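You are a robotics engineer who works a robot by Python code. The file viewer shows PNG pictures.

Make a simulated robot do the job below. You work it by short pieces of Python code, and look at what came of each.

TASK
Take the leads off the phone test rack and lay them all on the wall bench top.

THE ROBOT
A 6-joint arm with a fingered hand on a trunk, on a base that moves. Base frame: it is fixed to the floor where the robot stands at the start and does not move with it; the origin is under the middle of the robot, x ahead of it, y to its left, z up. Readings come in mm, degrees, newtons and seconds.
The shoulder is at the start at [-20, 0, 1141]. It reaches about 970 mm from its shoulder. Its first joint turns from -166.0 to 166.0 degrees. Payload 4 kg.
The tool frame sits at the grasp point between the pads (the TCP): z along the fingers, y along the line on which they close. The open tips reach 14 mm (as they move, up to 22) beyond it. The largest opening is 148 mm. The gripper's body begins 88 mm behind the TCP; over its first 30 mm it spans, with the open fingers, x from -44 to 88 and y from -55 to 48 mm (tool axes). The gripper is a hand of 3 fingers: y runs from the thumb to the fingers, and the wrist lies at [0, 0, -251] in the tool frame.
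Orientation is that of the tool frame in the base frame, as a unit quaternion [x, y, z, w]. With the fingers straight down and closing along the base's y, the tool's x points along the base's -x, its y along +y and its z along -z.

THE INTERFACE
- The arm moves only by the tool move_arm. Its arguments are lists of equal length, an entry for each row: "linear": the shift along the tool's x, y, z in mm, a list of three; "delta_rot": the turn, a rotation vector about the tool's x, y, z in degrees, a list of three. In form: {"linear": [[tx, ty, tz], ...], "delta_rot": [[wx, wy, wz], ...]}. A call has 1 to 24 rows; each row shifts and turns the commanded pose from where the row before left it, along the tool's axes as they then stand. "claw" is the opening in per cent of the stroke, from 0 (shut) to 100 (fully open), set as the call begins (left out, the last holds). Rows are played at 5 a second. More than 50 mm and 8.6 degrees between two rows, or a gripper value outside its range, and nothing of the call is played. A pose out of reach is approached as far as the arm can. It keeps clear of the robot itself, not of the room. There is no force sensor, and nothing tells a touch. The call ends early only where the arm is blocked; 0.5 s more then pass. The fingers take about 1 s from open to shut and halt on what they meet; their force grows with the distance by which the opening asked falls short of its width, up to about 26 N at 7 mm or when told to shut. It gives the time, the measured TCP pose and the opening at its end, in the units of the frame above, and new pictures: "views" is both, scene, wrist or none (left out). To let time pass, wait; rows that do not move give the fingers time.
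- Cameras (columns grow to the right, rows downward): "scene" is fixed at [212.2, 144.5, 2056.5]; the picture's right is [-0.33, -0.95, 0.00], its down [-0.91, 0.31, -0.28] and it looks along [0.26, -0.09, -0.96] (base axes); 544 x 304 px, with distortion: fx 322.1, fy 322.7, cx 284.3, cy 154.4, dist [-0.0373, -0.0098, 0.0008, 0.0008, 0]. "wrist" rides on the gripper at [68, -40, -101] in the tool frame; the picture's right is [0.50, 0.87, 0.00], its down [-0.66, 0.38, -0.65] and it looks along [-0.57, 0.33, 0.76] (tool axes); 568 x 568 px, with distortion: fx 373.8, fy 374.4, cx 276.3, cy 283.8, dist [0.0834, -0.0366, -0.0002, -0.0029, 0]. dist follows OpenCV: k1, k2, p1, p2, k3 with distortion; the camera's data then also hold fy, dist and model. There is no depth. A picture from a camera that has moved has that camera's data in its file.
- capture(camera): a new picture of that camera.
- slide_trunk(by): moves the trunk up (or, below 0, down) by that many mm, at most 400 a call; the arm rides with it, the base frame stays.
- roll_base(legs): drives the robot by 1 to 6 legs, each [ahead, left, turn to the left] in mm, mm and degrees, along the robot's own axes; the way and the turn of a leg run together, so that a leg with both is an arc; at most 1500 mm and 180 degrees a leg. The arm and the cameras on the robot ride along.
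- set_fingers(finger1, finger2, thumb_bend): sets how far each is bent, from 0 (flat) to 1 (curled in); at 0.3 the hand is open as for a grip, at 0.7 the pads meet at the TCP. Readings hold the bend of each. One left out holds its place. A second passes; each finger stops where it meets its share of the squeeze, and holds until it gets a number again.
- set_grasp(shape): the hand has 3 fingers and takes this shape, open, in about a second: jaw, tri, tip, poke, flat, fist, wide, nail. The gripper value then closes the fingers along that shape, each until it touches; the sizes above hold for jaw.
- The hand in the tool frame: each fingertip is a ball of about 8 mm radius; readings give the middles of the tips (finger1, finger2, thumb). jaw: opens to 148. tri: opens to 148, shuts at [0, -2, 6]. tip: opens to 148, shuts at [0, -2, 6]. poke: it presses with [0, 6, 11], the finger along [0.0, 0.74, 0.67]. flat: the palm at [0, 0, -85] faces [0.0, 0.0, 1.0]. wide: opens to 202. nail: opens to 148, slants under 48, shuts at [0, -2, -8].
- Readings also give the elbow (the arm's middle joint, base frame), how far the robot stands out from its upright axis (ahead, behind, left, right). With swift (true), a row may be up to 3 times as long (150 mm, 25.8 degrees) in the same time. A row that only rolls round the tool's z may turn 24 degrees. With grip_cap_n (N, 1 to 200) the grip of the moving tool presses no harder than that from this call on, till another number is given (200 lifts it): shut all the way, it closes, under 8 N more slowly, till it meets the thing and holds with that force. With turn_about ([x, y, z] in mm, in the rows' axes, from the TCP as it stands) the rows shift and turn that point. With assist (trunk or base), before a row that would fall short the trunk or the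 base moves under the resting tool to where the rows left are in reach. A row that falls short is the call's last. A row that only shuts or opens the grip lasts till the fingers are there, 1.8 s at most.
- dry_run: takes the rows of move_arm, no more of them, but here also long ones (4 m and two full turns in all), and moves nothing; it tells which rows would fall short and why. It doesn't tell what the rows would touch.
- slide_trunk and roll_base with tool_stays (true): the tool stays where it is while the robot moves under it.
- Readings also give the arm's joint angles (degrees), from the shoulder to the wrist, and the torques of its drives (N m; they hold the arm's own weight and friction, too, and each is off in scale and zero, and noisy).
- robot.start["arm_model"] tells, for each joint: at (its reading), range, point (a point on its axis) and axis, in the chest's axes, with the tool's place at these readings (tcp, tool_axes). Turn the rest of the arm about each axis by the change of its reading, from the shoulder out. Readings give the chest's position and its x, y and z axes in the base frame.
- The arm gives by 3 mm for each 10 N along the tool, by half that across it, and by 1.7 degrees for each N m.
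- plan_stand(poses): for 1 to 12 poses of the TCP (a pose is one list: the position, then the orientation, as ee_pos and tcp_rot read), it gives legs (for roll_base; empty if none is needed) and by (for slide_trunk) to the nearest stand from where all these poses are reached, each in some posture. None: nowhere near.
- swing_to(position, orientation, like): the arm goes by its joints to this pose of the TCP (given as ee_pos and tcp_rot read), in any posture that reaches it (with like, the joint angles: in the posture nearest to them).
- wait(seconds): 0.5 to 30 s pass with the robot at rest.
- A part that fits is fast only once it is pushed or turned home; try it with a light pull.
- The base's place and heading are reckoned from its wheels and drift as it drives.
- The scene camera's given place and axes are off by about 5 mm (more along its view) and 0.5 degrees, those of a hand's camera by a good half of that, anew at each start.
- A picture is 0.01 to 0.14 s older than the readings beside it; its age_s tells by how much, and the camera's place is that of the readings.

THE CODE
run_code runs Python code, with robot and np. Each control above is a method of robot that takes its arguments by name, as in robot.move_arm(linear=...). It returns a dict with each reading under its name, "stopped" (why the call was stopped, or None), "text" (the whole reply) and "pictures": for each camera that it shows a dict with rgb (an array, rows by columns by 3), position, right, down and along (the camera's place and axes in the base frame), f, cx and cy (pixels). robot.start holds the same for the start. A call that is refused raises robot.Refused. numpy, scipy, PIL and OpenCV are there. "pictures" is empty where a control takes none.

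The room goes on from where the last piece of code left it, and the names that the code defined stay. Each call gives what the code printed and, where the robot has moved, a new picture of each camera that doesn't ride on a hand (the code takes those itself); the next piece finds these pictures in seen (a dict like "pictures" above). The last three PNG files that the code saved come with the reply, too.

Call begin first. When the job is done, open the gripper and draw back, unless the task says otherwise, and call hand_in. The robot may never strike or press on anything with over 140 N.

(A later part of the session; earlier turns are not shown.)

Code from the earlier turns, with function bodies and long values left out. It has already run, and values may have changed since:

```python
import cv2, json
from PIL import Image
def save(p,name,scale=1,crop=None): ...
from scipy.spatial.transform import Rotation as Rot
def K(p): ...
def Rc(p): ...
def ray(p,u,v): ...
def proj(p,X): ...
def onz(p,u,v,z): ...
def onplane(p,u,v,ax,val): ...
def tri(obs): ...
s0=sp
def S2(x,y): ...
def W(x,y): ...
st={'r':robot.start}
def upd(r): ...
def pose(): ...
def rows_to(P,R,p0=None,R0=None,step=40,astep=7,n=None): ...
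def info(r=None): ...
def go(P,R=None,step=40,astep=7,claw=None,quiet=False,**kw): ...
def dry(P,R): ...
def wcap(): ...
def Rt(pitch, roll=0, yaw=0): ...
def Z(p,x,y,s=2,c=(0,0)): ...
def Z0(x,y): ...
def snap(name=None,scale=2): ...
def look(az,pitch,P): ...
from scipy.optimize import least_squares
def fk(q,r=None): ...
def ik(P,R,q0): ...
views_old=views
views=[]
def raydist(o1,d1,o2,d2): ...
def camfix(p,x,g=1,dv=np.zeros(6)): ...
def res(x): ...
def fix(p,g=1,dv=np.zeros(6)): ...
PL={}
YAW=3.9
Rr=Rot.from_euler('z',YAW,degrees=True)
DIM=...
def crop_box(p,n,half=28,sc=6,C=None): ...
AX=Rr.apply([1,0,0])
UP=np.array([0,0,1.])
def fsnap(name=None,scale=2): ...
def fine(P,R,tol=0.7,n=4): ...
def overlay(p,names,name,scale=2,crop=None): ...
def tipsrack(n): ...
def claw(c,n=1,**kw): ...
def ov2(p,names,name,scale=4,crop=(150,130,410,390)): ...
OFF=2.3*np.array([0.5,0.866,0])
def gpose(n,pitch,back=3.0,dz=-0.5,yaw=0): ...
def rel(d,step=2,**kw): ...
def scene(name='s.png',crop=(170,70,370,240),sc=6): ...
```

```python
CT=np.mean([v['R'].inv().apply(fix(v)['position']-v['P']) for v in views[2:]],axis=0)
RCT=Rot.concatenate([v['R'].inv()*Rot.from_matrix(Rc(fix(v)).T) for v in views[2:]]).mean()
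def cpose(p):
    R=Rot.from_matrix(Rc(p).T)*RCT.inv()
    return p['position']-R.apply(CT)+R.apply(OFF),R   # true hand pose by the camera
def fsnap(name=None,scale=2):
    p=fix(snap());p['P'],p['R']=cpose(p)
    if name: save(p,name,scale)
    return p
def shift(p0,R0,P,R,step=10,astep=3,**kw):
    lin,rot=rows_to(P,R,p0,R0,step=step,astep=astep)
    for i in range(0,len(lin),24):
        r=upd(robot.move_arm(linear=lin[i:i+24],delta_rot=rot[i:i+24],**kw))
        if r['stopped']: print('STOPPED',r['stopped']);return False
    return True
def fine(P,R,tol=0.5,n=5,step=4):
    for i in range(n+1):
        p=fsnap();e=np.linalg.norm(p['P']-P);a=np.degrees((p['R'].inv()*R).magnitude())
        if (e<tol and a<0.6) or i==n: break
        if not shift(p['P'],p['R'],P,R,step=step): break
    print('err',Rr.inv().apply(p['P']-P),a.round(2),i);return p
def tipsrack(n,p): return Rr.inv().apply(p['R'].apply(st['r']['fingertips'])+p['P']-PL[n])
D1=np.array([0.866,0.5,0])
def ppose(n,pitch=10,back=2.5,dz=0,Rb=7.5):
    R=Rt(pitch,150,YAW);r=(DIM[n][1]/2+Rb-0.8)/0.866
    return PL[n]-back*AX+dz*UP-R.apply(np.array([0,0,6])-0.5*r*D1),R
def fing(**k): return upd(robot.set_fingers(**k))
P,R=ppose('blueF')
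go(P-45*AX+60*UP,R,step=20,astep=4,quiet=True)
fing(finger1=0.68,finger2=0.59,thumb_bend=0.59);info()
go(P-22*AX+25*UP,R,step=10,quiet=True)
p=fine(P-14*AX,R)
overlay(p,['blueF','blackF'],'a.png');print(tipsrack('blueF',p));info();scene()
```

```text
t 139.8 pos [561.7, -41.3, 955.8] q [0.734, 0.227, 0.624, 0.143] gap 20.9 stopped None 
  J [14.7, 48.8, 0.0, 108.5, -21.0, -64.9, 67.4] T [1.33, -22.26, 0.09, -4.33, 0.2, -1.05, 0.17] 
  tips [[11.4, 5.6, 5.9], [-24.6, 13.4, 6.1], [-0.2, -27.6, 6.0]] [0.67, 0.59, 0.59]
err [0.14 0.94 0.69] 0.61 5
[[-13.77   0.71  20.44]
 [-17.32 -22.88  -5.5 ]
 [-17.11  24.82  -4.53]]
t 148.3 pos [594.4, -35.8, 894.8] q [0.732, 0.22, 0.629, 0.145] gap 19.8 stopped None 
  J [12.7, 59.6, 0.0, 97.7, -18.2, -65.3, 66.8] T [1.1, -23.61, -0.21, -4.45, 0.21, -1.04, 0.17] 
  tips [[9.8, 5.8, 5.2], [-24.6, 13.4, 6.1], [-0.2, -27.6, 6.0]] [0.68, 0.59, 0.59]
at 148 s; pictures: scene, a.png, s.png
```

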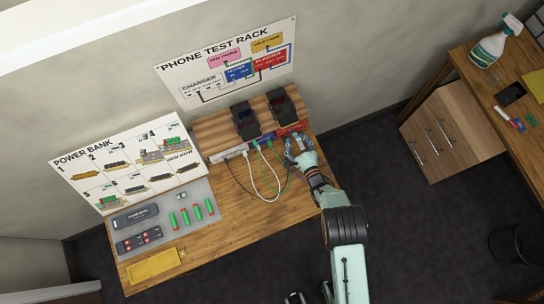

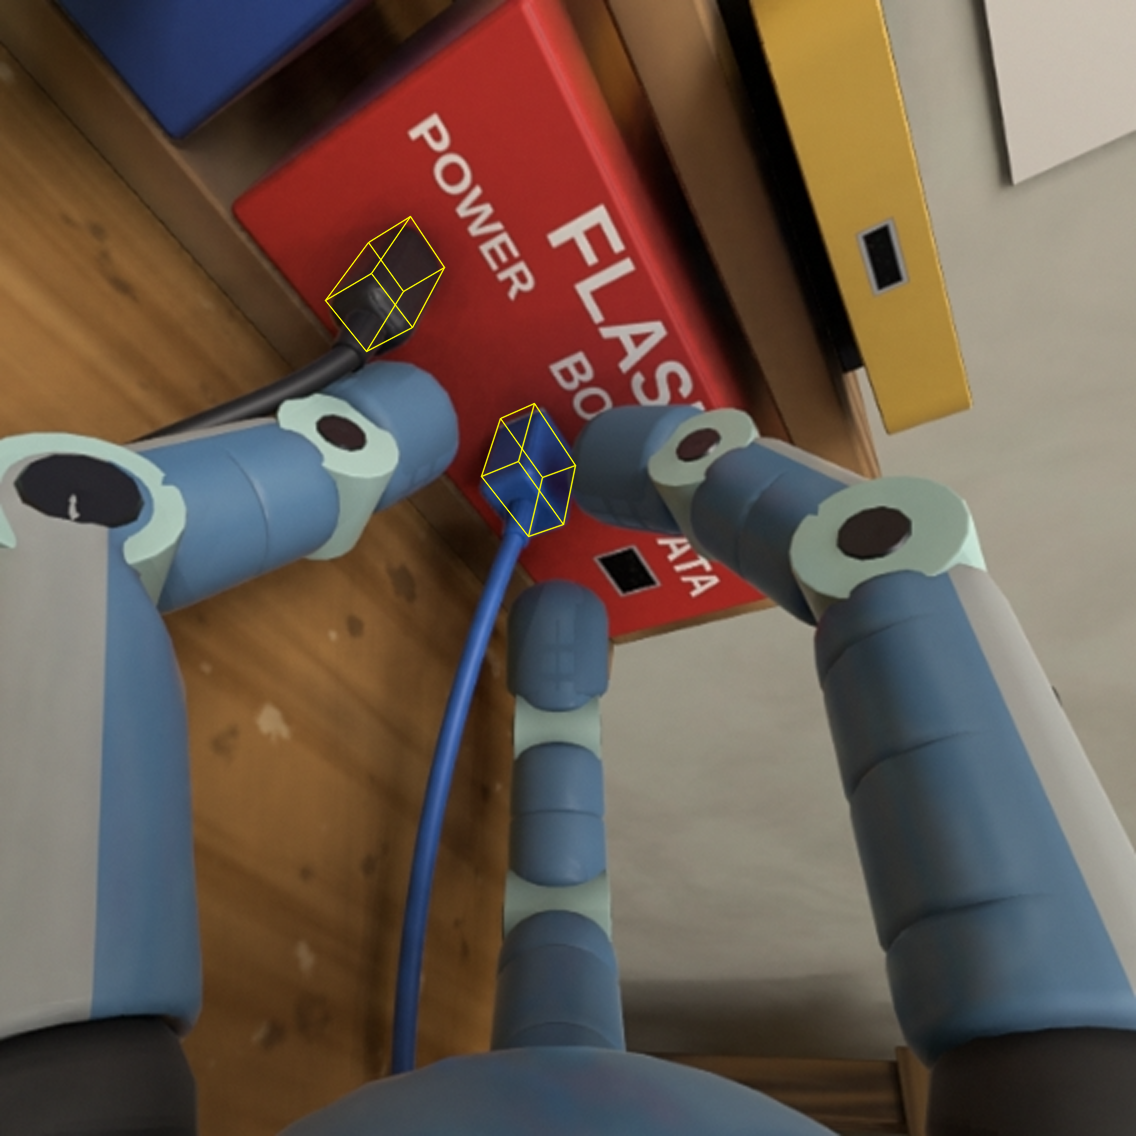

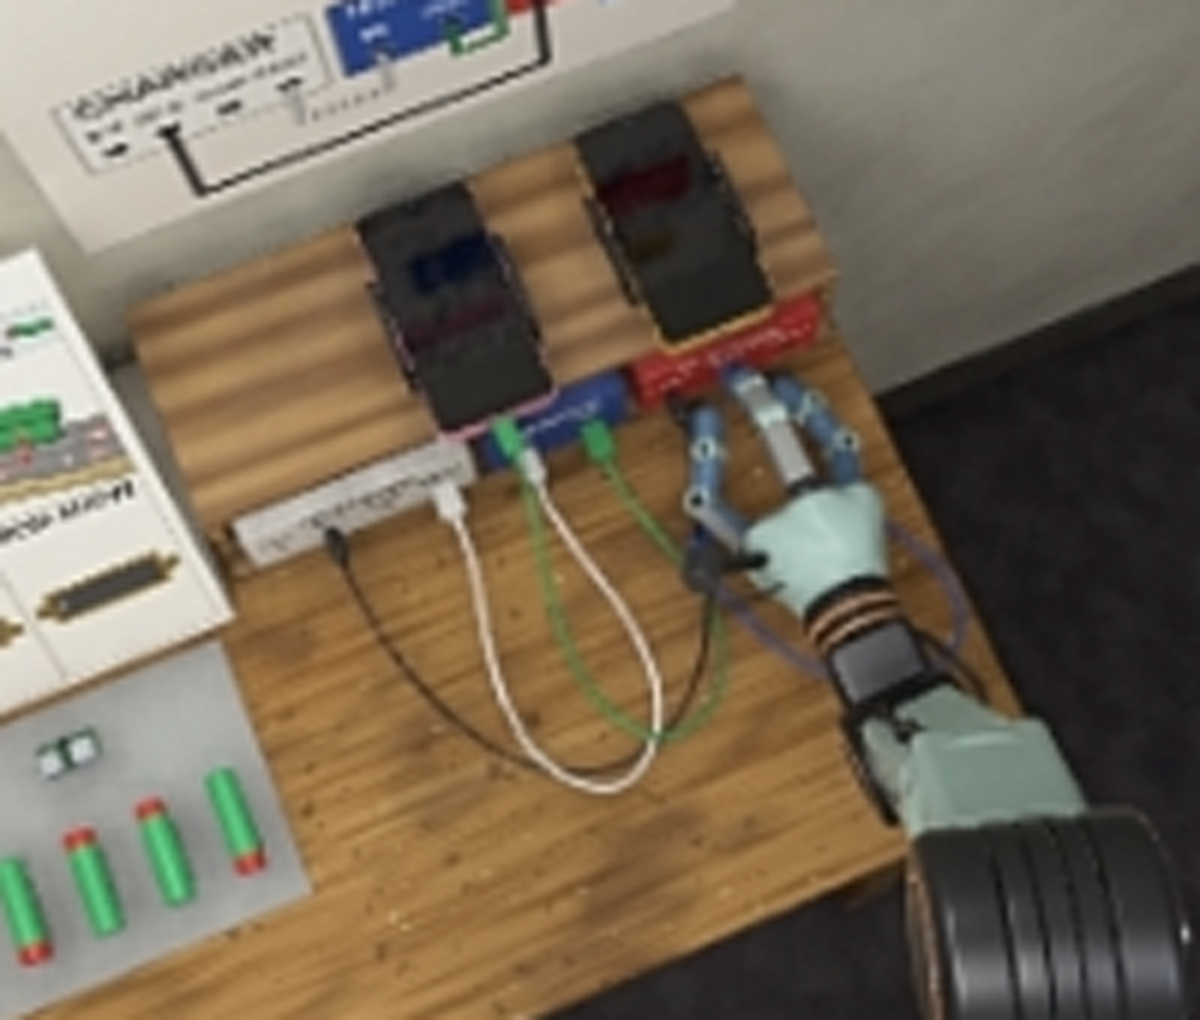

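```python
shift(p['P'],p['R'],P,R,step=3)
p=fine(P,R,tol=0.9,n=2)
ims=[ov2(p,['blueF'],None,3)];print(tipsrack('blueF',p))
fing(finger2=0.64,thumb_bend=0.64);p=fsnap();ims.append(ov2(p,['blueF'],None,3));print(tipsrack('blueF',p));info()
save(np.hstack(ims),'a.png')
```

```text
err [ 1.48 -0.17  0.96] 0.12 2
[[  0.89  -1.22  24.42]
 [ -2.   -24.11  -5.03]
 [ -1.95  23.6   -4.49]]
[[  0.28  -0.44  21.53]
 [ -2.43 -17.07   1.51]
 [ -2.16  15.13   2.03]]
t 154.4 pos [607.8, -36.1, 896.7] q [0.731, 0.224, 0.628, 0.146] gap 10.7 stopped None 
  J [12.6, 60.4, 0.0, 94.6, -18.5, -62.9, 67.1] T [0.22, -23.99, 0.17, -6.14, 0.1, -0.79, 0.19] 
  tips [[9.2, 4.6, 5.4], [-16.6, 8.9, 6.1], [0.0, -18.7, 6.3]] [0.69, 0.64, 0.64]
at 154 s; pictures: scene, a.png
```

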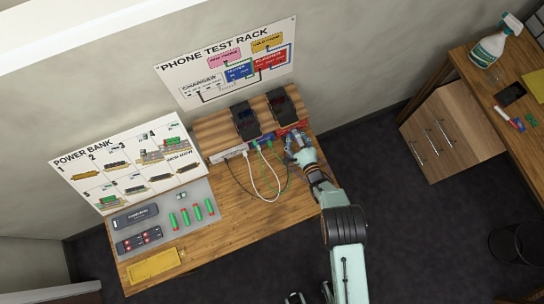

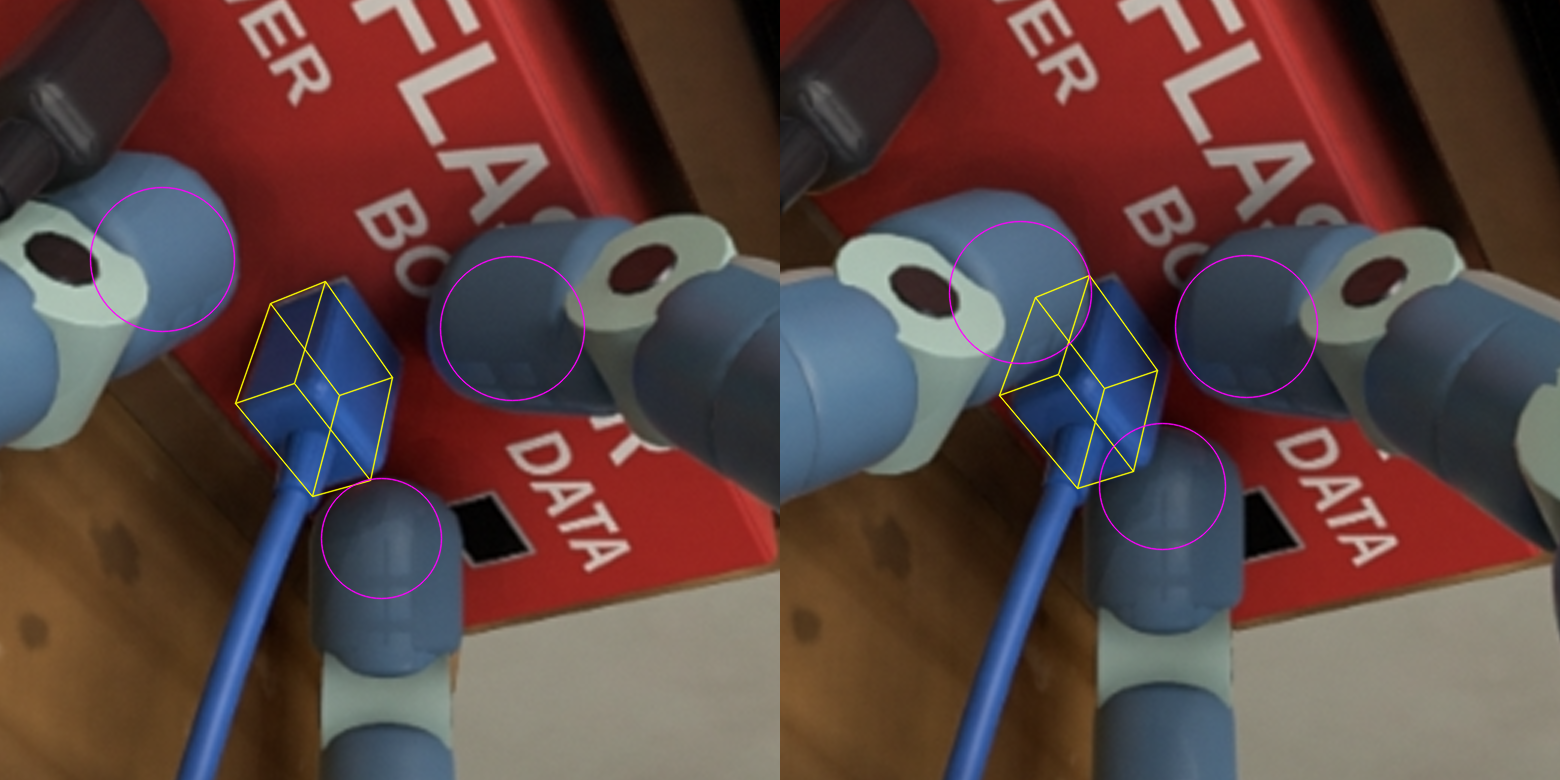

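```python
rel(-1.5*AX-0.7*UP)
p=fsnap();ims=[ov2(p,['blueF'],None,3)];print(tipsrack('blueF',p));info()
fing(finger2=0.72,thumb_bend=0.72);p=fsnap();ims.append(ov2(p,['blueF'],None,3));print(tipsrack('blueF',p));info()
save(np.hstack(ims),'a.png')
```

```text
[[  1.64   1.26  21.48]
 [ -2.6  -15.37  -1.2 ]
 [ -3.49  16.92  -1.41]]
t 155.6 pos [606.9, -36.5, 896.1] q [0.731, 0.223, 0.628, 0.147] gap 12.2 stopped None 
  J [12.6, 60.3, 0.0, 94.8, -18.5, -63.1, 67.1] T [1.18, -23.84, 0.02, -5.77, 0.33, -0.71, 0.17] 
  tips [[11.7, 6.1, 6.4], [-16.6, 8.9, 6.1], [-0.7, -19.2, 5.2]] [0.68, 0.64, 0.64]
[[  0.84   1.57  20.8 ]
 [ -0.65 -13.36   2.51]
 [ -2.9   10.76   2.38]]
t 157.3 pos [606.9, -35.2, 893.7] q [0.732, 0.226, 0.627, 0.146] gap 6.1 stopped None 
  J [12.5, 60.5, 0.0, 94.8, -18.6, -63.2, 67.0] T [3.43, -26.62, -0.09, -7.99, 1.19, -1.68, 0.1] 
  tips [[11.7, 6.1, 6.4], [-11.6, 9.8, 8.0], [0.1, -11.3, 5.9]] [0.68, 0.65, 0.68]
at 157 s; pictures: scene, a.png
```

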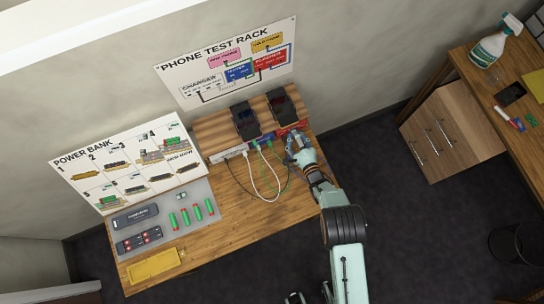

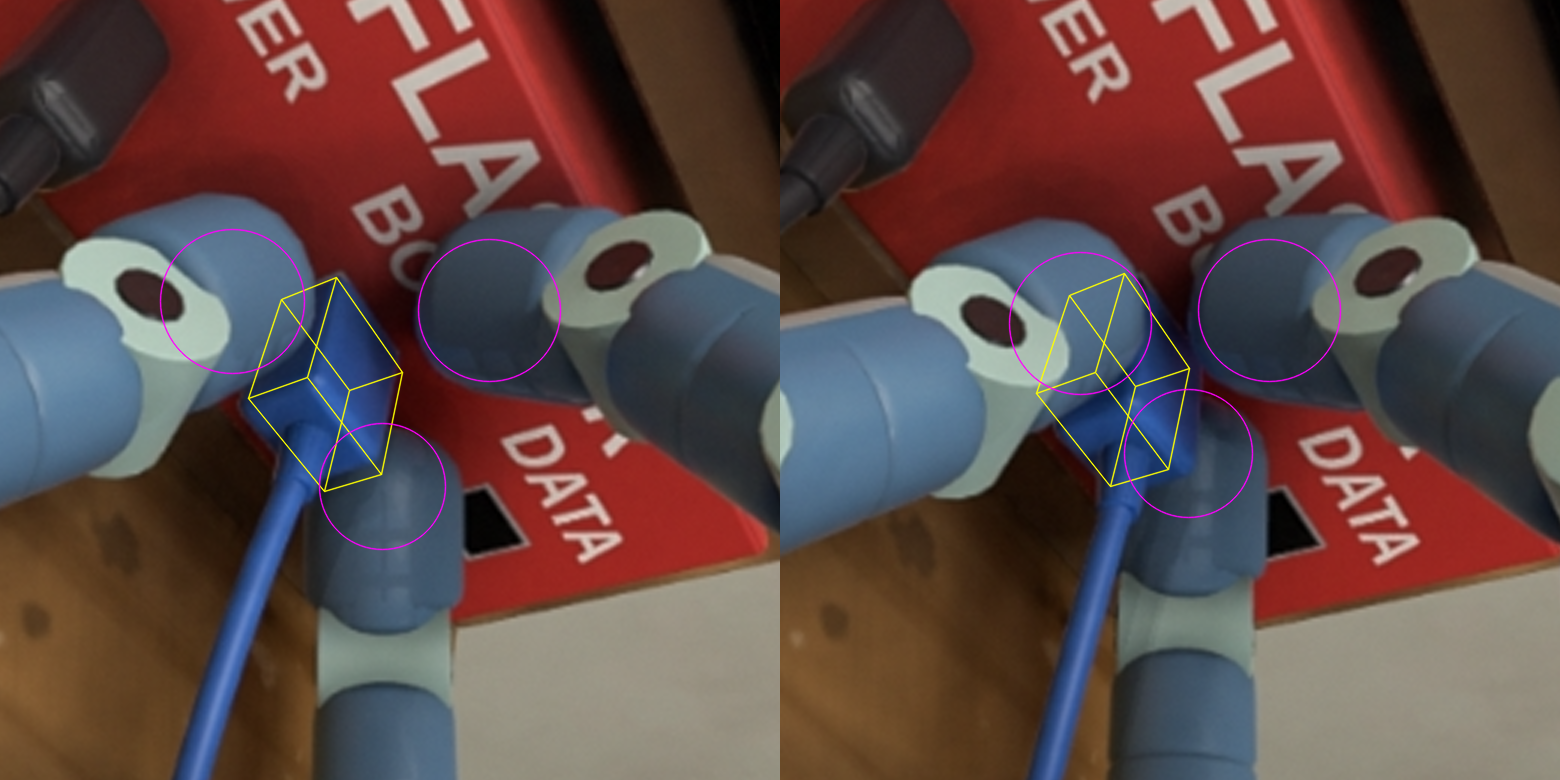

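```python
ims=[]
for k in range(6):
    rel(-3*AX,1.0);p=fsnap();ims.append(ov2(p,[],None,2));r=st['r'];print(Rr.inv().apply(p['P']-P),r['joint torques'],r['fingertips'])
save(np.vstack([np.hstack(ims[:3]),np.hstack(ims[3:])]),'a.png')
```

```text
[-2.66  3.16 -1.12] [6.29, -26.57, -0.01, -6.13, 1.52, -1.73, 0.18] [[9.8, 6.5, 6.3], [-12.1, 11.8, 9.0], [-0.1, -8.7, 5.2]]
[-2.38  3.84 -2.04] [6.49, -25.46, 0.06, -4.55, 1.49, -1.48, 0.13] [[9.8, 6.5, 6.3], [-13.5, 13.2, 9.3], [-0.1, -8.7, 5.2]]
[-3.97  2.6  -1.63] [7.05, -24.61, -0.18, -3.78, 1.59, -1.26, 0.16] [[9.8, 6.5, 6.3], [-13.5, 13.2, 9.3], [0.4, -8.0, 4.7]]
[-6.79  3.55 -0.29] [7.84, -23.58, 0.07, -2.37, 1.75, -1.06, 0.18] [[9.8, 6.5, 6.3], [-13.7, 12.4, 9.4], [0.4, -8.0, 4.7]]
[-9.62  2.96 -0.07] [6.9, -23.46, 0.04, -2.01, 1.45, -1.01, 0.19] [[9.8, 6.5, 6.3], [-14.0, 14.6, 10.7], [0.1, -6.6, 4.6]]
[-19.63  -1.17   1.02] [-0.96, -25.34, -0.15, -6.28, -0.16, -1.41, 0.17] [[11.3, 7.9, 6.9], [-13.2, 15.3, 10.5], [-0.3, 2.4, -0.5]]
at 166 s; pictures: scene, a.png
```

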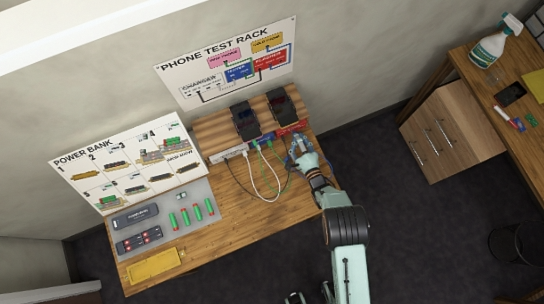

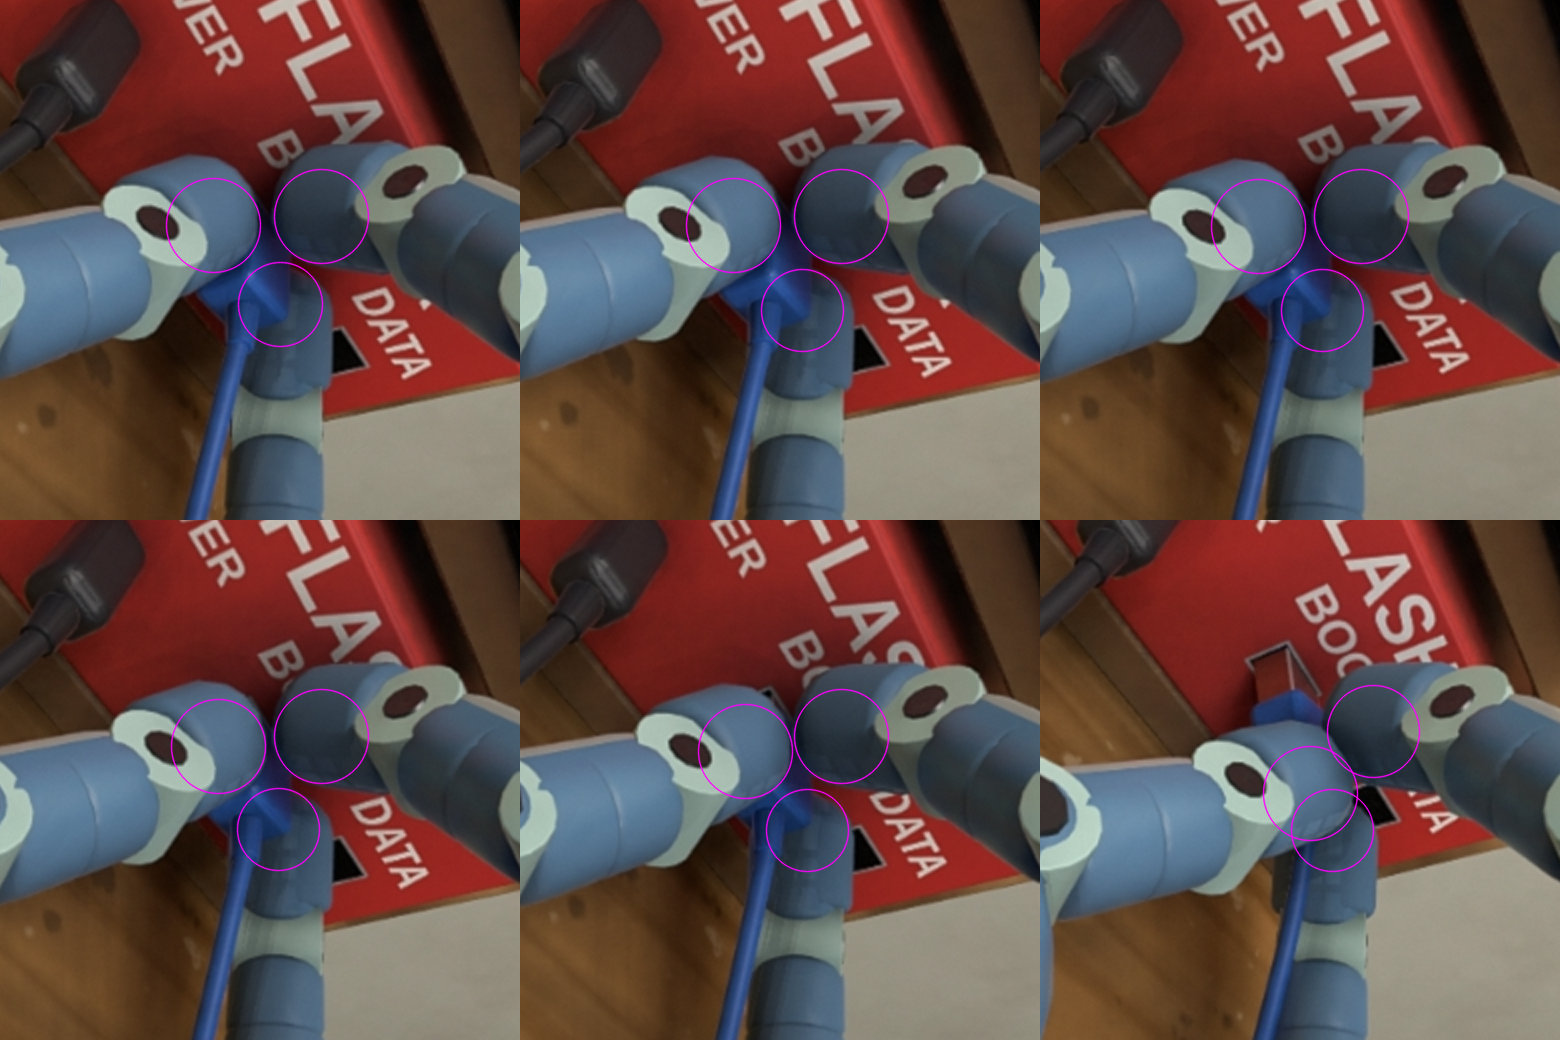

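```python
ims=[]
for k in range(2):
    rel(-6*AX,1.0);p=fsnap();ims.append(ov2(p,[],None,3));r=st['r'];print(Rr.inv().apply(p['P']-P),r['joint torques'],r['fingertips'],r['bend'])
save(np.hstack(ims),'a.png');scene()
```

```text
[-23.48   1.9    1.49] [0.74, -23.36, -0.04, -4.37, 0.01, -1.14, 0.19] [[11.2, 6.4, 6.4], [-7.0, 0.2, 6.7], [-0.7, 9.7, -6.3]] [0.67, 0.71, 0.88]
[-28.72   0.27   0.03] [1.39, -23.11, -0.12, -4.12, 0.19, -1.08, 0.21] [[11.2, 6.4, 6.4], [-6.8, -2.1, 5.7], [-0.7, 9.7, -6.3]] [0.68, 0.71, 0.88]
at 170 s; pictures: scene, a.png, s.png
```

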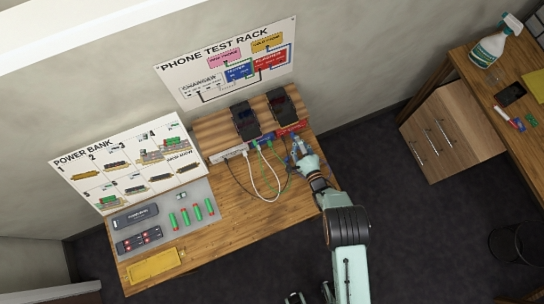

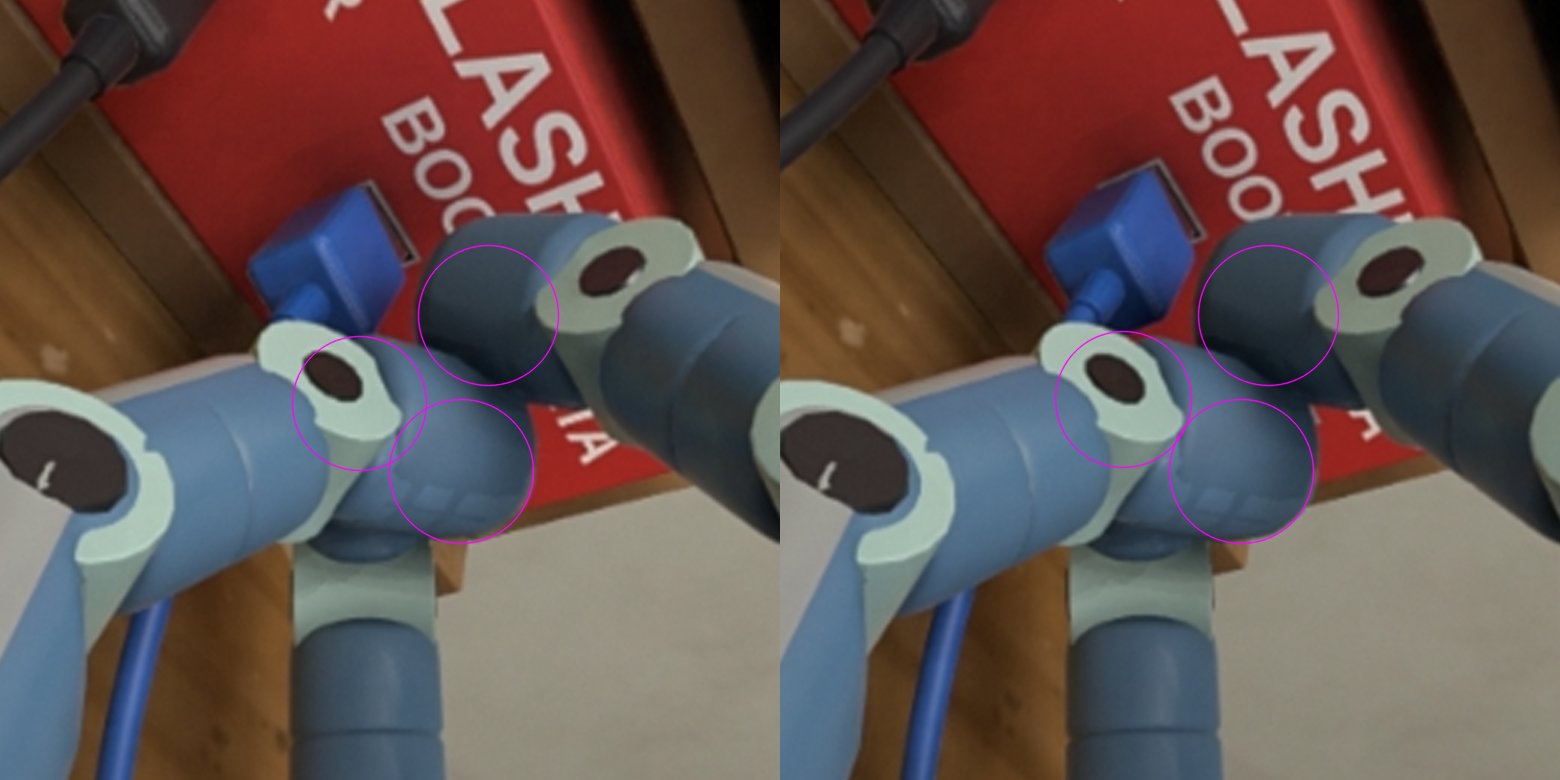

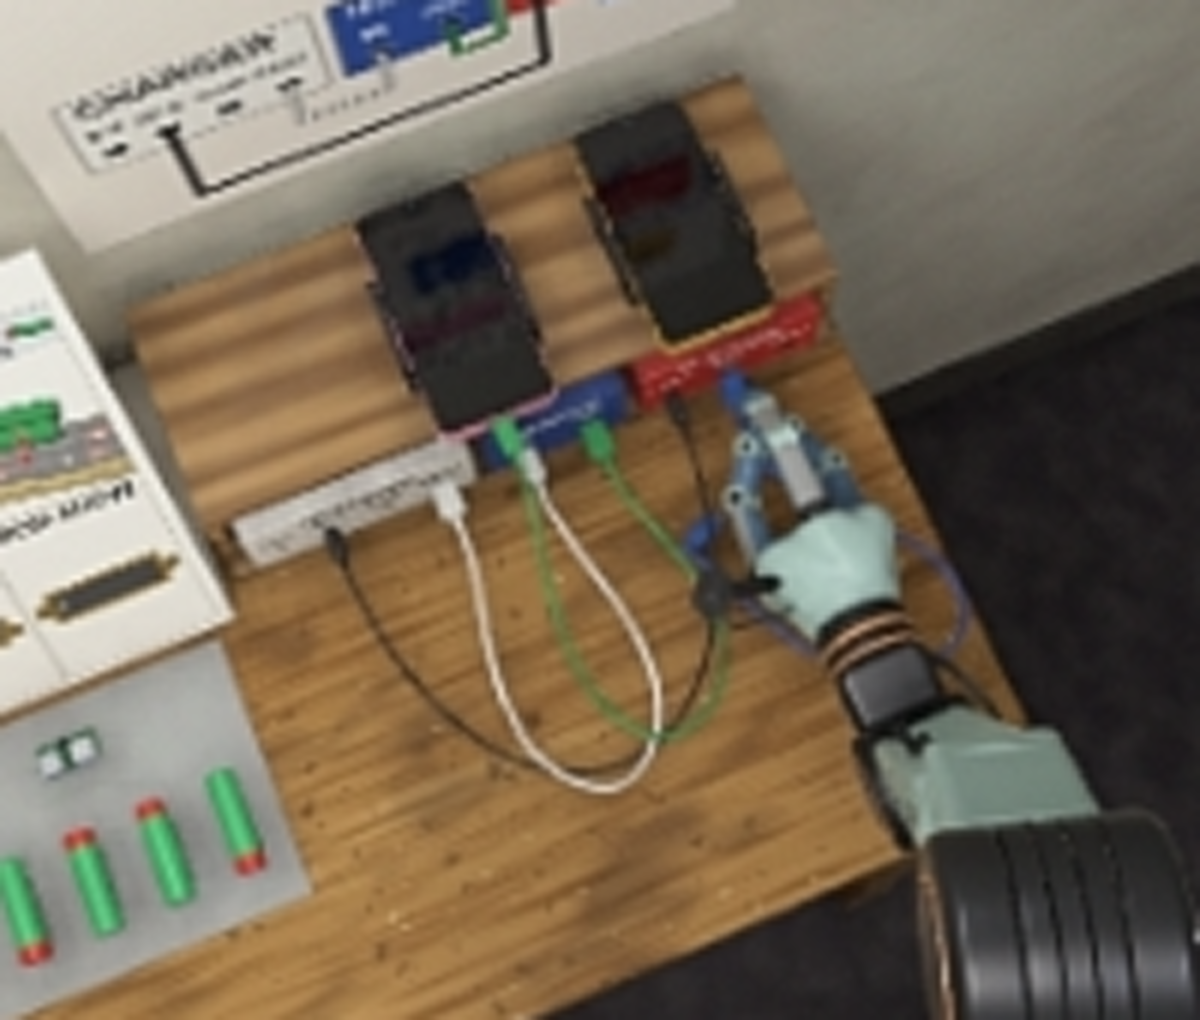

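```python
fing(thumb_bend=0.58,finger2=0.58,finger1=0.58);info()
p=fsnap('a.png',1.5)
rel(-20*AX+30*UP,5)
go([480,0,1050],Rt(25,150,YAW),step=25,astep=4,claw=30)
p=fsnap('b.png',1.5)
q=views_old[6]
print('left bench corner',onz(q,567-165/1.3,567-195/1.3,850),'leg foot',onz(q,567-235/1.3,567-403/1.3,0),'door',onz(q,567-400/1.3,567-372/1.3,0))
for by in (330,360):
  for P_,pt in [([610,-36,884],12),([590,236,884],12),([600,114,950],5),([450,0,870],30),([380,-60,870],40),([400,250,870],40)]:
    print(by,P_,pt,ik(np.array(P_)-[0,by-61,0],Rt(pt,-90,YAW),[20,50,0,100,-30,-50,-160])[0].round())
```

```text
t 170.9 pos [579.2, -36.0, 894.3] q [0.73, 0.225, 0.629, 0.147] gap 38.0 stopped None 
  J [13.4, 58.7, 0.0, 100.8, -18.9, -67.5, 65.7] T [0.7, -22.91, -0.08, -4.36, 0.2, -0.97, 0.18] 
  tips [[26.3, 16.2, 6.4], [-27.6, 15.7, 6.6], [0.0, -29.3, 4.9]] [0.57, 0.57, 0.58]
t 175.4 pos [480.1, -0.1, 1049.4] q [0.807, 0.245, 0.523, 0.123] gap 44.8 stopped None 
  J [11.3, 21.7, 0.0, 127.0, -21.5, -41.7, 70.9] T [1.12, -16.24, -0.02, -5.5, 0.15, -0.96, 0.22] 
  tips [[26.0, 15.4, 6.2], [-26.8, 15.0, 5.4], [-0.3, -30.2, 5.9]] [0.58, 0.58, 0.58]
left bench corner [ 952.84 -926.08  850.  ] leg foot [1013.45 -974.09    0.  ] door [  442.95 -1221.85     0.  ]
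330 [610, -36, 884] 12 [  37.   74.    0.   61.  -54.  -53. -145.]
330 [590, 236, 884] 12 [  13.   60.   -0.   98.  -19.  -63. -174.]
330 [600, 114, 950] 5 [  25.   58.   -0.   91.  -33.  -65. -164.]
330 [450, 0, 870] 30 [  42.   54.   -0.  100.  -59.  -50. -156.]
330 [380, -60, 870] 40 [  51.   51.   -0.   99.  -78.  -44. -144.]
330 [400, 250, 870] 40 [  15.   40.   -0.  131.  -21.  -48. -177.]
360 [610, -36, 884] 12 [  39.   77.   -0.   53.  -59.  -52. -139.]
360 [590, 236, 884] 12 [  16.   60.    0.   96.  -22.  -63. -172.]
360 [600, 114, 950] 5 [  28.   60.   -0.   87.  -36.  -64. -162.]
360 [450, 0, 870] 30 [  45.   56.   -0.   95.  -64.  -50. -152.]
360 [380, -60, 870] 40 [  53.   53.   -0.   93.  -83.  -44. -139.]
360 [400, 250, 870] 40 [  20.   40.    0.  129.  -27.  -47. -175.]
at 176 s; pictures: scene, a.png, b.png
```

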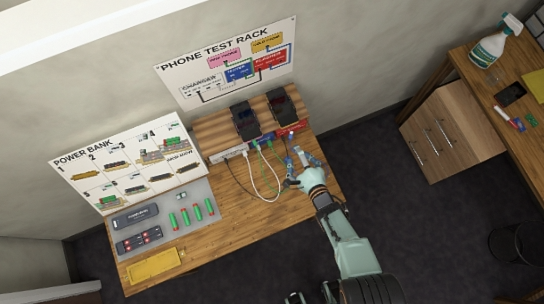

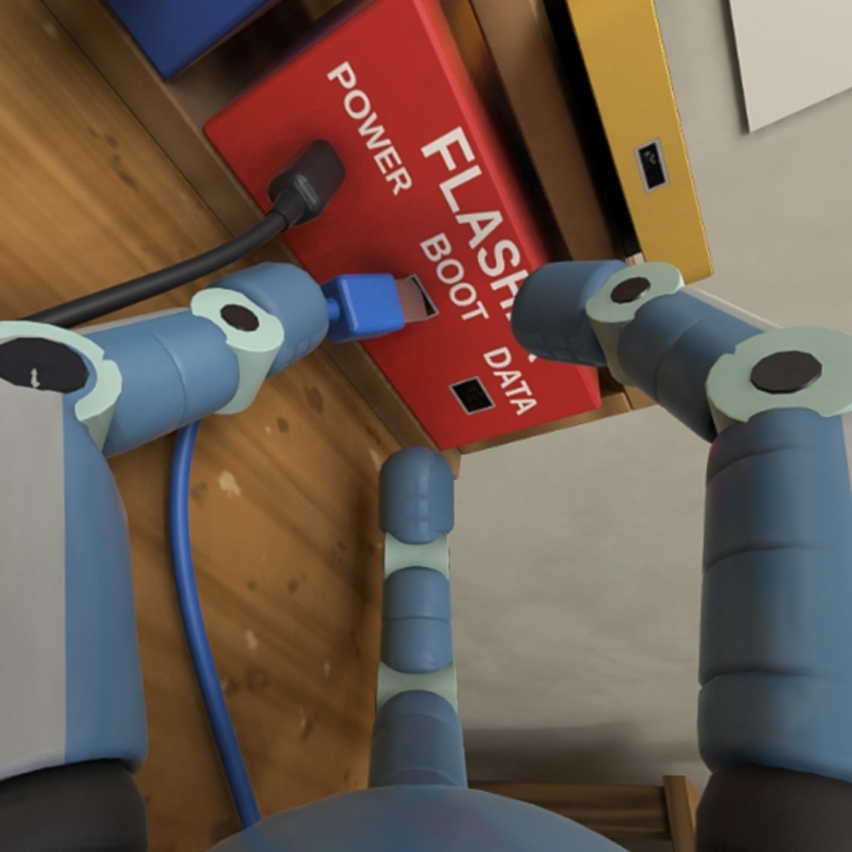

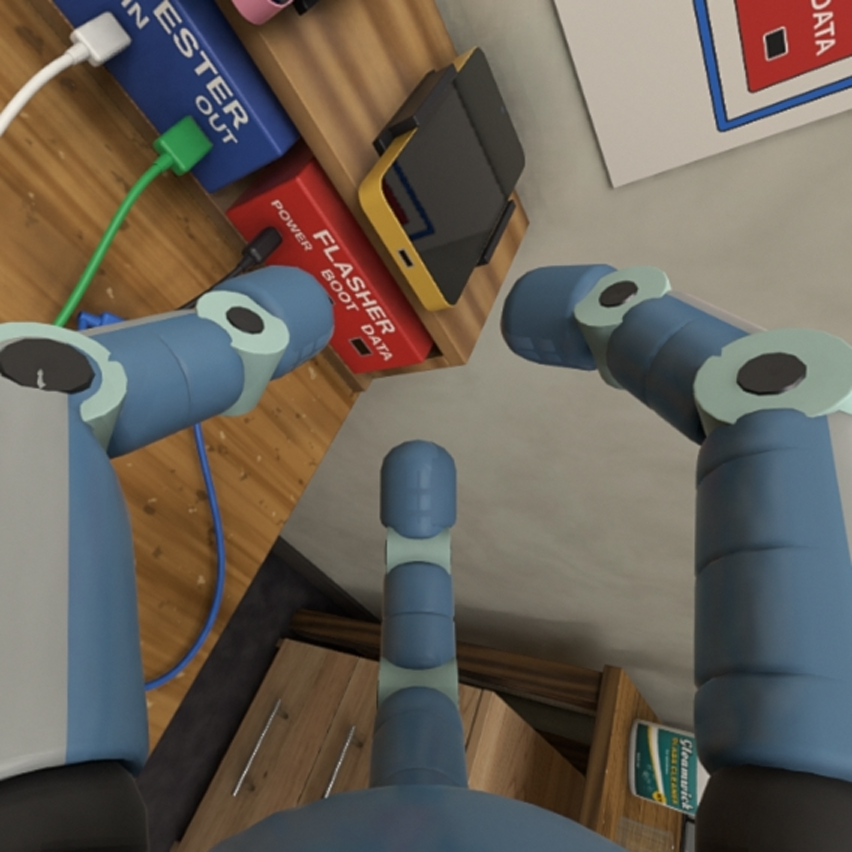

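```python
q=views_old[4]
print('left bench corner',onz(q,567-165/1.3,567-195/1.3,850),'leg foot',onz(q,567-235/1.3,567-403/1.3,0),'door',onz(q,567-400/1.3,567-372/1.3,0))
go([420,-120,1100],Rt(25,150,YAW),quiet=True)
r=upd(robot.roll_base(legs=[[25,235,0]]));print(r['stopped'],r['robot x, y, heading'],r['stands out']);info()
go([460,80,1100],Rt(25,30,YAW),astep=8,quiet=True)
go([460,80,1100],Rt(25,-90,YAW),astep=8,claw=70)
n0=len(views)
snap('a.png',1.5)
go([490,-20,1020],Rt(30,-90,YAW));snap('b.png',1.5)
go([490,100,1020],Rt(30,-90,YAW));snap('c.png',1.5)
```

```text
left bench corner [-533.71  759.91  850.  ] leg foot [-605.25  790.88    0.  ] door [-157.3  1223.56    0.  ]
None [-84.4, 302.4, 0.2] [559.0, 266.0, 370.0, 260.0]
t 180.1 pos [446.4, 117.3, 1100.1] q [0.807, 0.248, 0.523, 0.12] gap 44.8 stopped None 
  J [32.4, 14.6, 0.0, 127.8, -54.1, -44.1, 90.9] T [1.7, -14.54, 0.03, -5.86, 0.33, -0.95, 0.19] 
  tips [[26.0, 15.4, 6.2], [-26.8, 15.0, 5.4], [-0.3, -30.2, 5.9]] [0.58, 0.58, 0.58]
t 186.7 pos [459.3, 79.1, 1100.0] q [0.617, -0.577, 0.365, -0.391] gap 102.7 stopped None 
  J [36.0, 18.2, 0.0, 121.5, -60.1, -44.3, -144.1] T [1.35, -16.44, -0.16, -6.03, 0.52, -0.69, 0.18] 
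  tips [[52.3, 30.0, 6.2], [-51.2, 30.2, 5.6], [0.6, -59.4, 5.0]] [0.42, 0.42, 0.43]
t 188.5 pos [490.4, -20.2, 1019.3] q [0.632, -0.587, 0.344, -0.371] gap 102.7 stopped None 
  J [42.2, 35.5, 0.0, 103.6, -71.1, -45.0, -138.4] T [2.26, -20.8, 0.22, -5.96, 0.51, -0.62, 0.12] 
  tips [[52.3, 30.0, 6.2], [-51.2, 30.2, 5.6], [0.6, -59.4, 5.0]] [0.42, 0.42, 0.43]
t 190.4 pos [490.1, 100.4, 1022.3] q [0.633, -0.594, 0.34, -0.362] gap 102.7 stopped None 
  J [29.8, 27.3, 0.0, 118.4, -51.1, -40.2, -152.0] T [1.95, -17.91, 0.03, -5.79, 0.29, -0.94, 0.14] 
  tips [[52.3, 30.0, 6.2], [-51.2, 30.2, 5.6], [0.6, -59.4, 5.0]] [0.42, 0.42, 0.43]
at 191 s; pictures: scene, a.png, b.png, c.png
```

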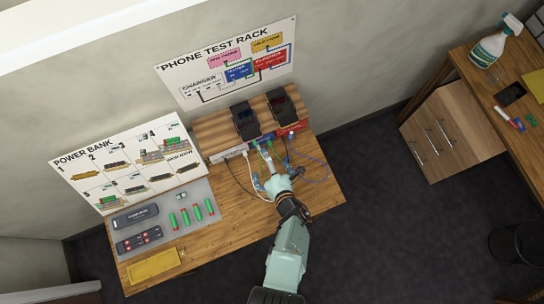

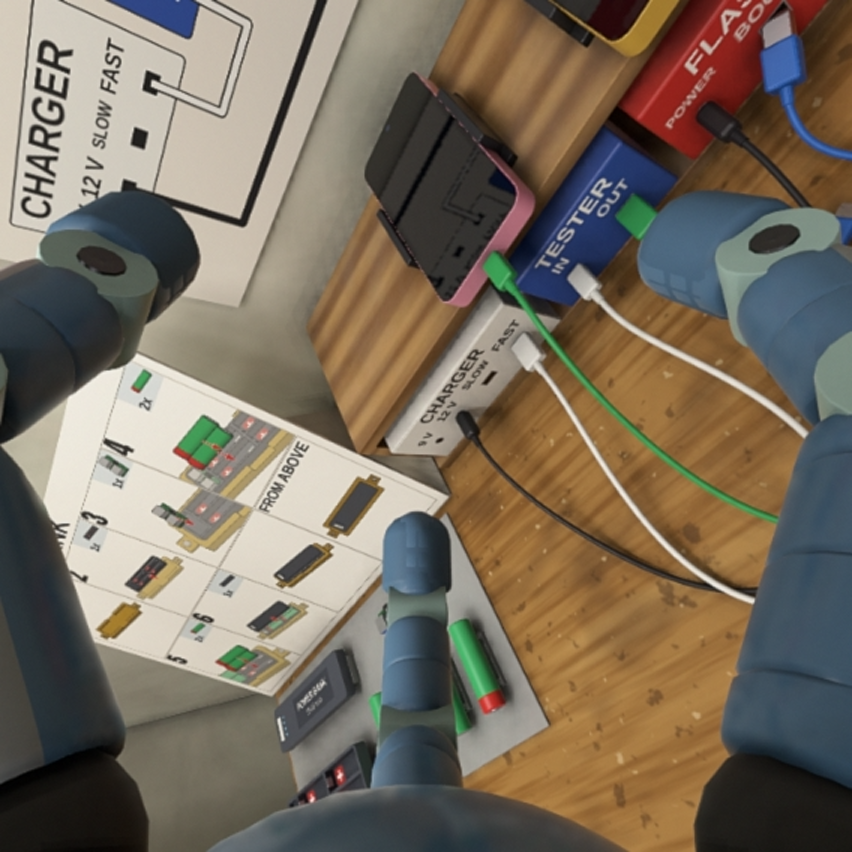

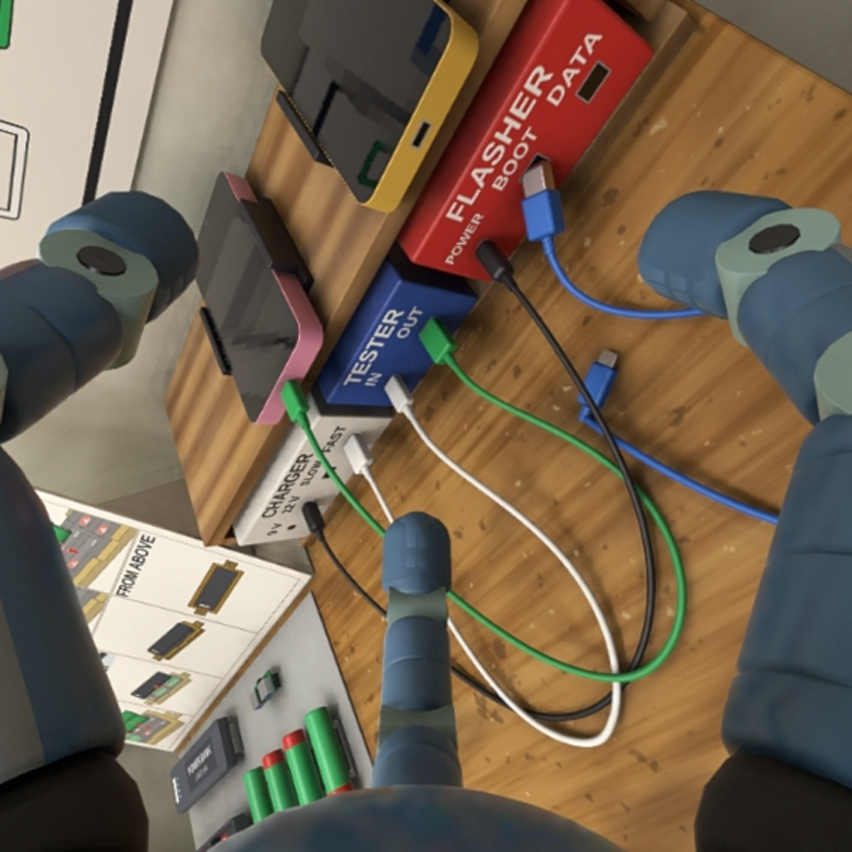

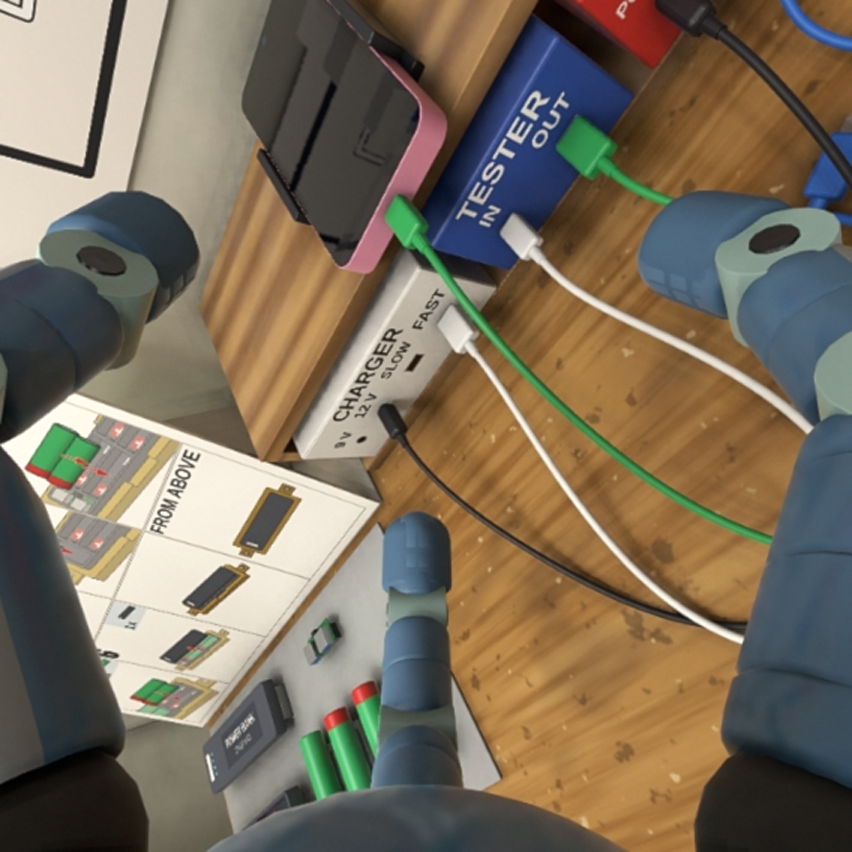

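```python
ga,gb,gc=[fix(v) for v in views[n0:n0+3]]
ob=[(ga,'greenP',499,271),(ga,'whiteT',584,282),(ga,'whiteC',528,351),(ga,'blackC',467,424),(ga,'blackF',718,121),
(gb,'greenP',294,401),(gb,'whiteT',399,394),(gb,'whiteC',357,454),(gb,'blackC',313,517),(gb,'blackF',494,260),(gb,'greenT',437,340),
(gc,'greenP',406,222),(gc,'whiteT',520,237),(gc,'whiteC',457,329),(gc,'blackC',392,420),(gc,'greenT',586,147)]
PL0={k:v.copy() for k,v in PL.items()}
def T(x,X): return Rot.from_euler('z',x[3],degrees=True).apply(X-[600,100,0])+[600,100,0]+x[:3]
def f(x): return np.concatenate([proj(p,T(x,PL0[n]))[0]-np.array(Z(p,u,v,1.5)[1:]) for p,n,u,v in ob])
s=least_squares(f,np.zeros(4));print(s.x,s.fun.reshape(-1,2).T)
for n in PL: PL[n]=T(s.x,PL0[n])
YAW=3.9+s.x[3];Rr=Rot.from_euler('z',YAW,degrees=True);AX=Rr.apply([1,0,0]);LAT=Rr.apply([0,1,0]);ZB=850.6+s.x[2];XS=s.x.copy()
for nm,a,b in [('body',(783,64),(543,214)),('tongue',(775,15),(535,166)),('tail',(787,98),(548,246)),('cord',(800,138),(575,291))]:
    X,e=tri([Z(ga,*a,1.5),Z(gb,*b,1.5)]);print(nm,X,e,Rr.inv().apply(X-PL['blueF']))
t=[crop_box(*a) for a in [(gc,'greenP'),(gb,'greenP'),(gc,'greenT'),(gb,'greenT'),(gc,'whiteT'),(gc,'whiteC'),(gc,'blackC'),(gb,'blackF')]]
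save(np.vstack([np.hstack(t[i:i+4]) for i in range(0,8,4)]),'a.png')
```

```text
[ 0.03  3.95 -2.97 -0.15] [[ 0.19  0.28 -0.59  0.5   0.89  0.27 -0.27 -0.53  0.12 -0.24 -0.03 -0.5
   0.74 -0.59  0.09 -0.39]
 [ 0.5   0.88  2.33  1.58  0.89 -1.37 -0.7   0.23 -1.11 -0.01 -0.13 -1.26
  -0.7   0.48 -0.19 -0.19]]
body [607.25 -22.74 879.77] [0.51 0.51] [-6.73 10.87 -4.11]
tongue [626.25 -34.25 884.1 ] [0.91 0.91] [11.48 -1.86  0.22]
tail [595.3  -14.45 875.81] [0.23 0.23] [-18.12  19.92  -8.06]
cord [579.17  -6.64 861.88] [3.53 3.53] [-33.7   28.77 -22.  ]
at 191 s; pictures: a.png
```

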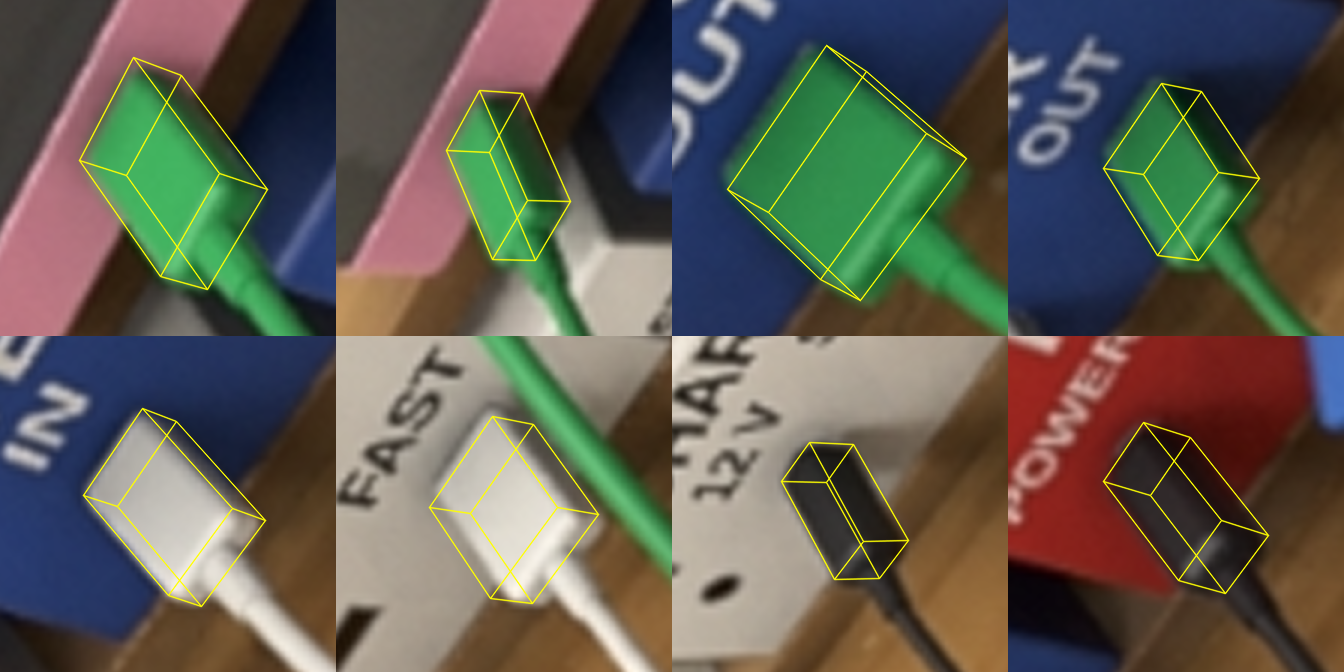

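```python
# align the scene camera to the bench by a few known points
kn=[(S2(1232,917),[308.1,-145.2,850.5]),(S2(849,405),PL0['blueP']),(S2(592,510),PL0['greenP']),(S2(697,517),PL0['greenT']),(S2(524,587),PL0['whiteC']),(S2(392,637),PL0['blackC']),(S2(364,1040),[396.4,314.7,850.5]),(S2(272,718),[576.7,312.5,855]),(S2(864,88),[793,-101,938])]
def sfix(p,x):
    q=dict(p);o,Rm=camfix(p,np.r_[x,0,0,0,0],1);q['position']=o;q['right'],q['down'],q['along']=Rm;return q
ss=least_squares(lambda x:np.r_[np.concatenate([proj(sfix(s0,x),T(XS,np.array(X)))[0]-np.array(a[1:]) for a,X in kn]),x/np.array([10,10,10,1,1,1])*0.5],np.zeros(6));print(ss.x,abs(ss.fun).max())
def plan(p,name=None,z=None,xr=(230,720),yr=(-200,760),k=1.6,grid=True):
    z=ZB+2 if z is None else z
    ys=np.arange(yr[1],yr[0],-1/k);xs=np.arange(xr[1],xr[0],-1/k);Y,X=np.meshgrid(ys,xs)
    Pn=np.c_[X.ravel(),Y.ravel(),np.full(X.size,z)];c=(Pn-p['position'])@Rc(p).T
    x=c[:,0]/c[:,2];y=c[:,1]/c[:,2];r2=x*x+y*y;k1,k2,p1,p2,_=p['dist'];g=1+k1*r2+k2*r2*r2
    u=p['f']*(x*g+2*p1*x*y+p2*(r2+2*x*x))+p['cx'];v=p['fy']*(y*g+p1*(r2+2*y*y)+2*p2*x*y)+p['cy']
    u[(c[:,2]<=0)|(r2>1.6)]=-10
    im=cv2.remap(p['rgb'],u.reshape(X.shape).astype('f4'),v.reshape(X.shape).astype('f4'),cv2.INTER_CUBIC)
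    if grid:
        for gx in range(int(np.ceil(xr[0]/100))*100,xr[1],100):
            for gy in range(int(np.ceil(yr[0]/100))*100,yr[1],100):
                c=(int((yr[1]-gy)*k),int((xr[1]-gx)*k));cv2.drawMarker(im,c,(0,255,255),cv2.MARKER_CROSS,8,1);cv2.putText(im,f'{gx},{gy}',(c[0]+3,c[1]-3),0,0.35,(0,255,255),1,cv2.LINE_AA)
    if name: Image.fromarray(im).save(name)
    return im
def splan(name='s.png',**k): return plan(sfix(robot.capture(camera='scene')['pictures']['scene'],ss.x),name,**k)
plan(sfix(s0,ss.x),'a.png');splan();
```

```text
[-0.26 -6.76  4.99  0.31  0.32 -0.16] 0.6158189271458241
at 191 s; pictures: a.png, s.png
```

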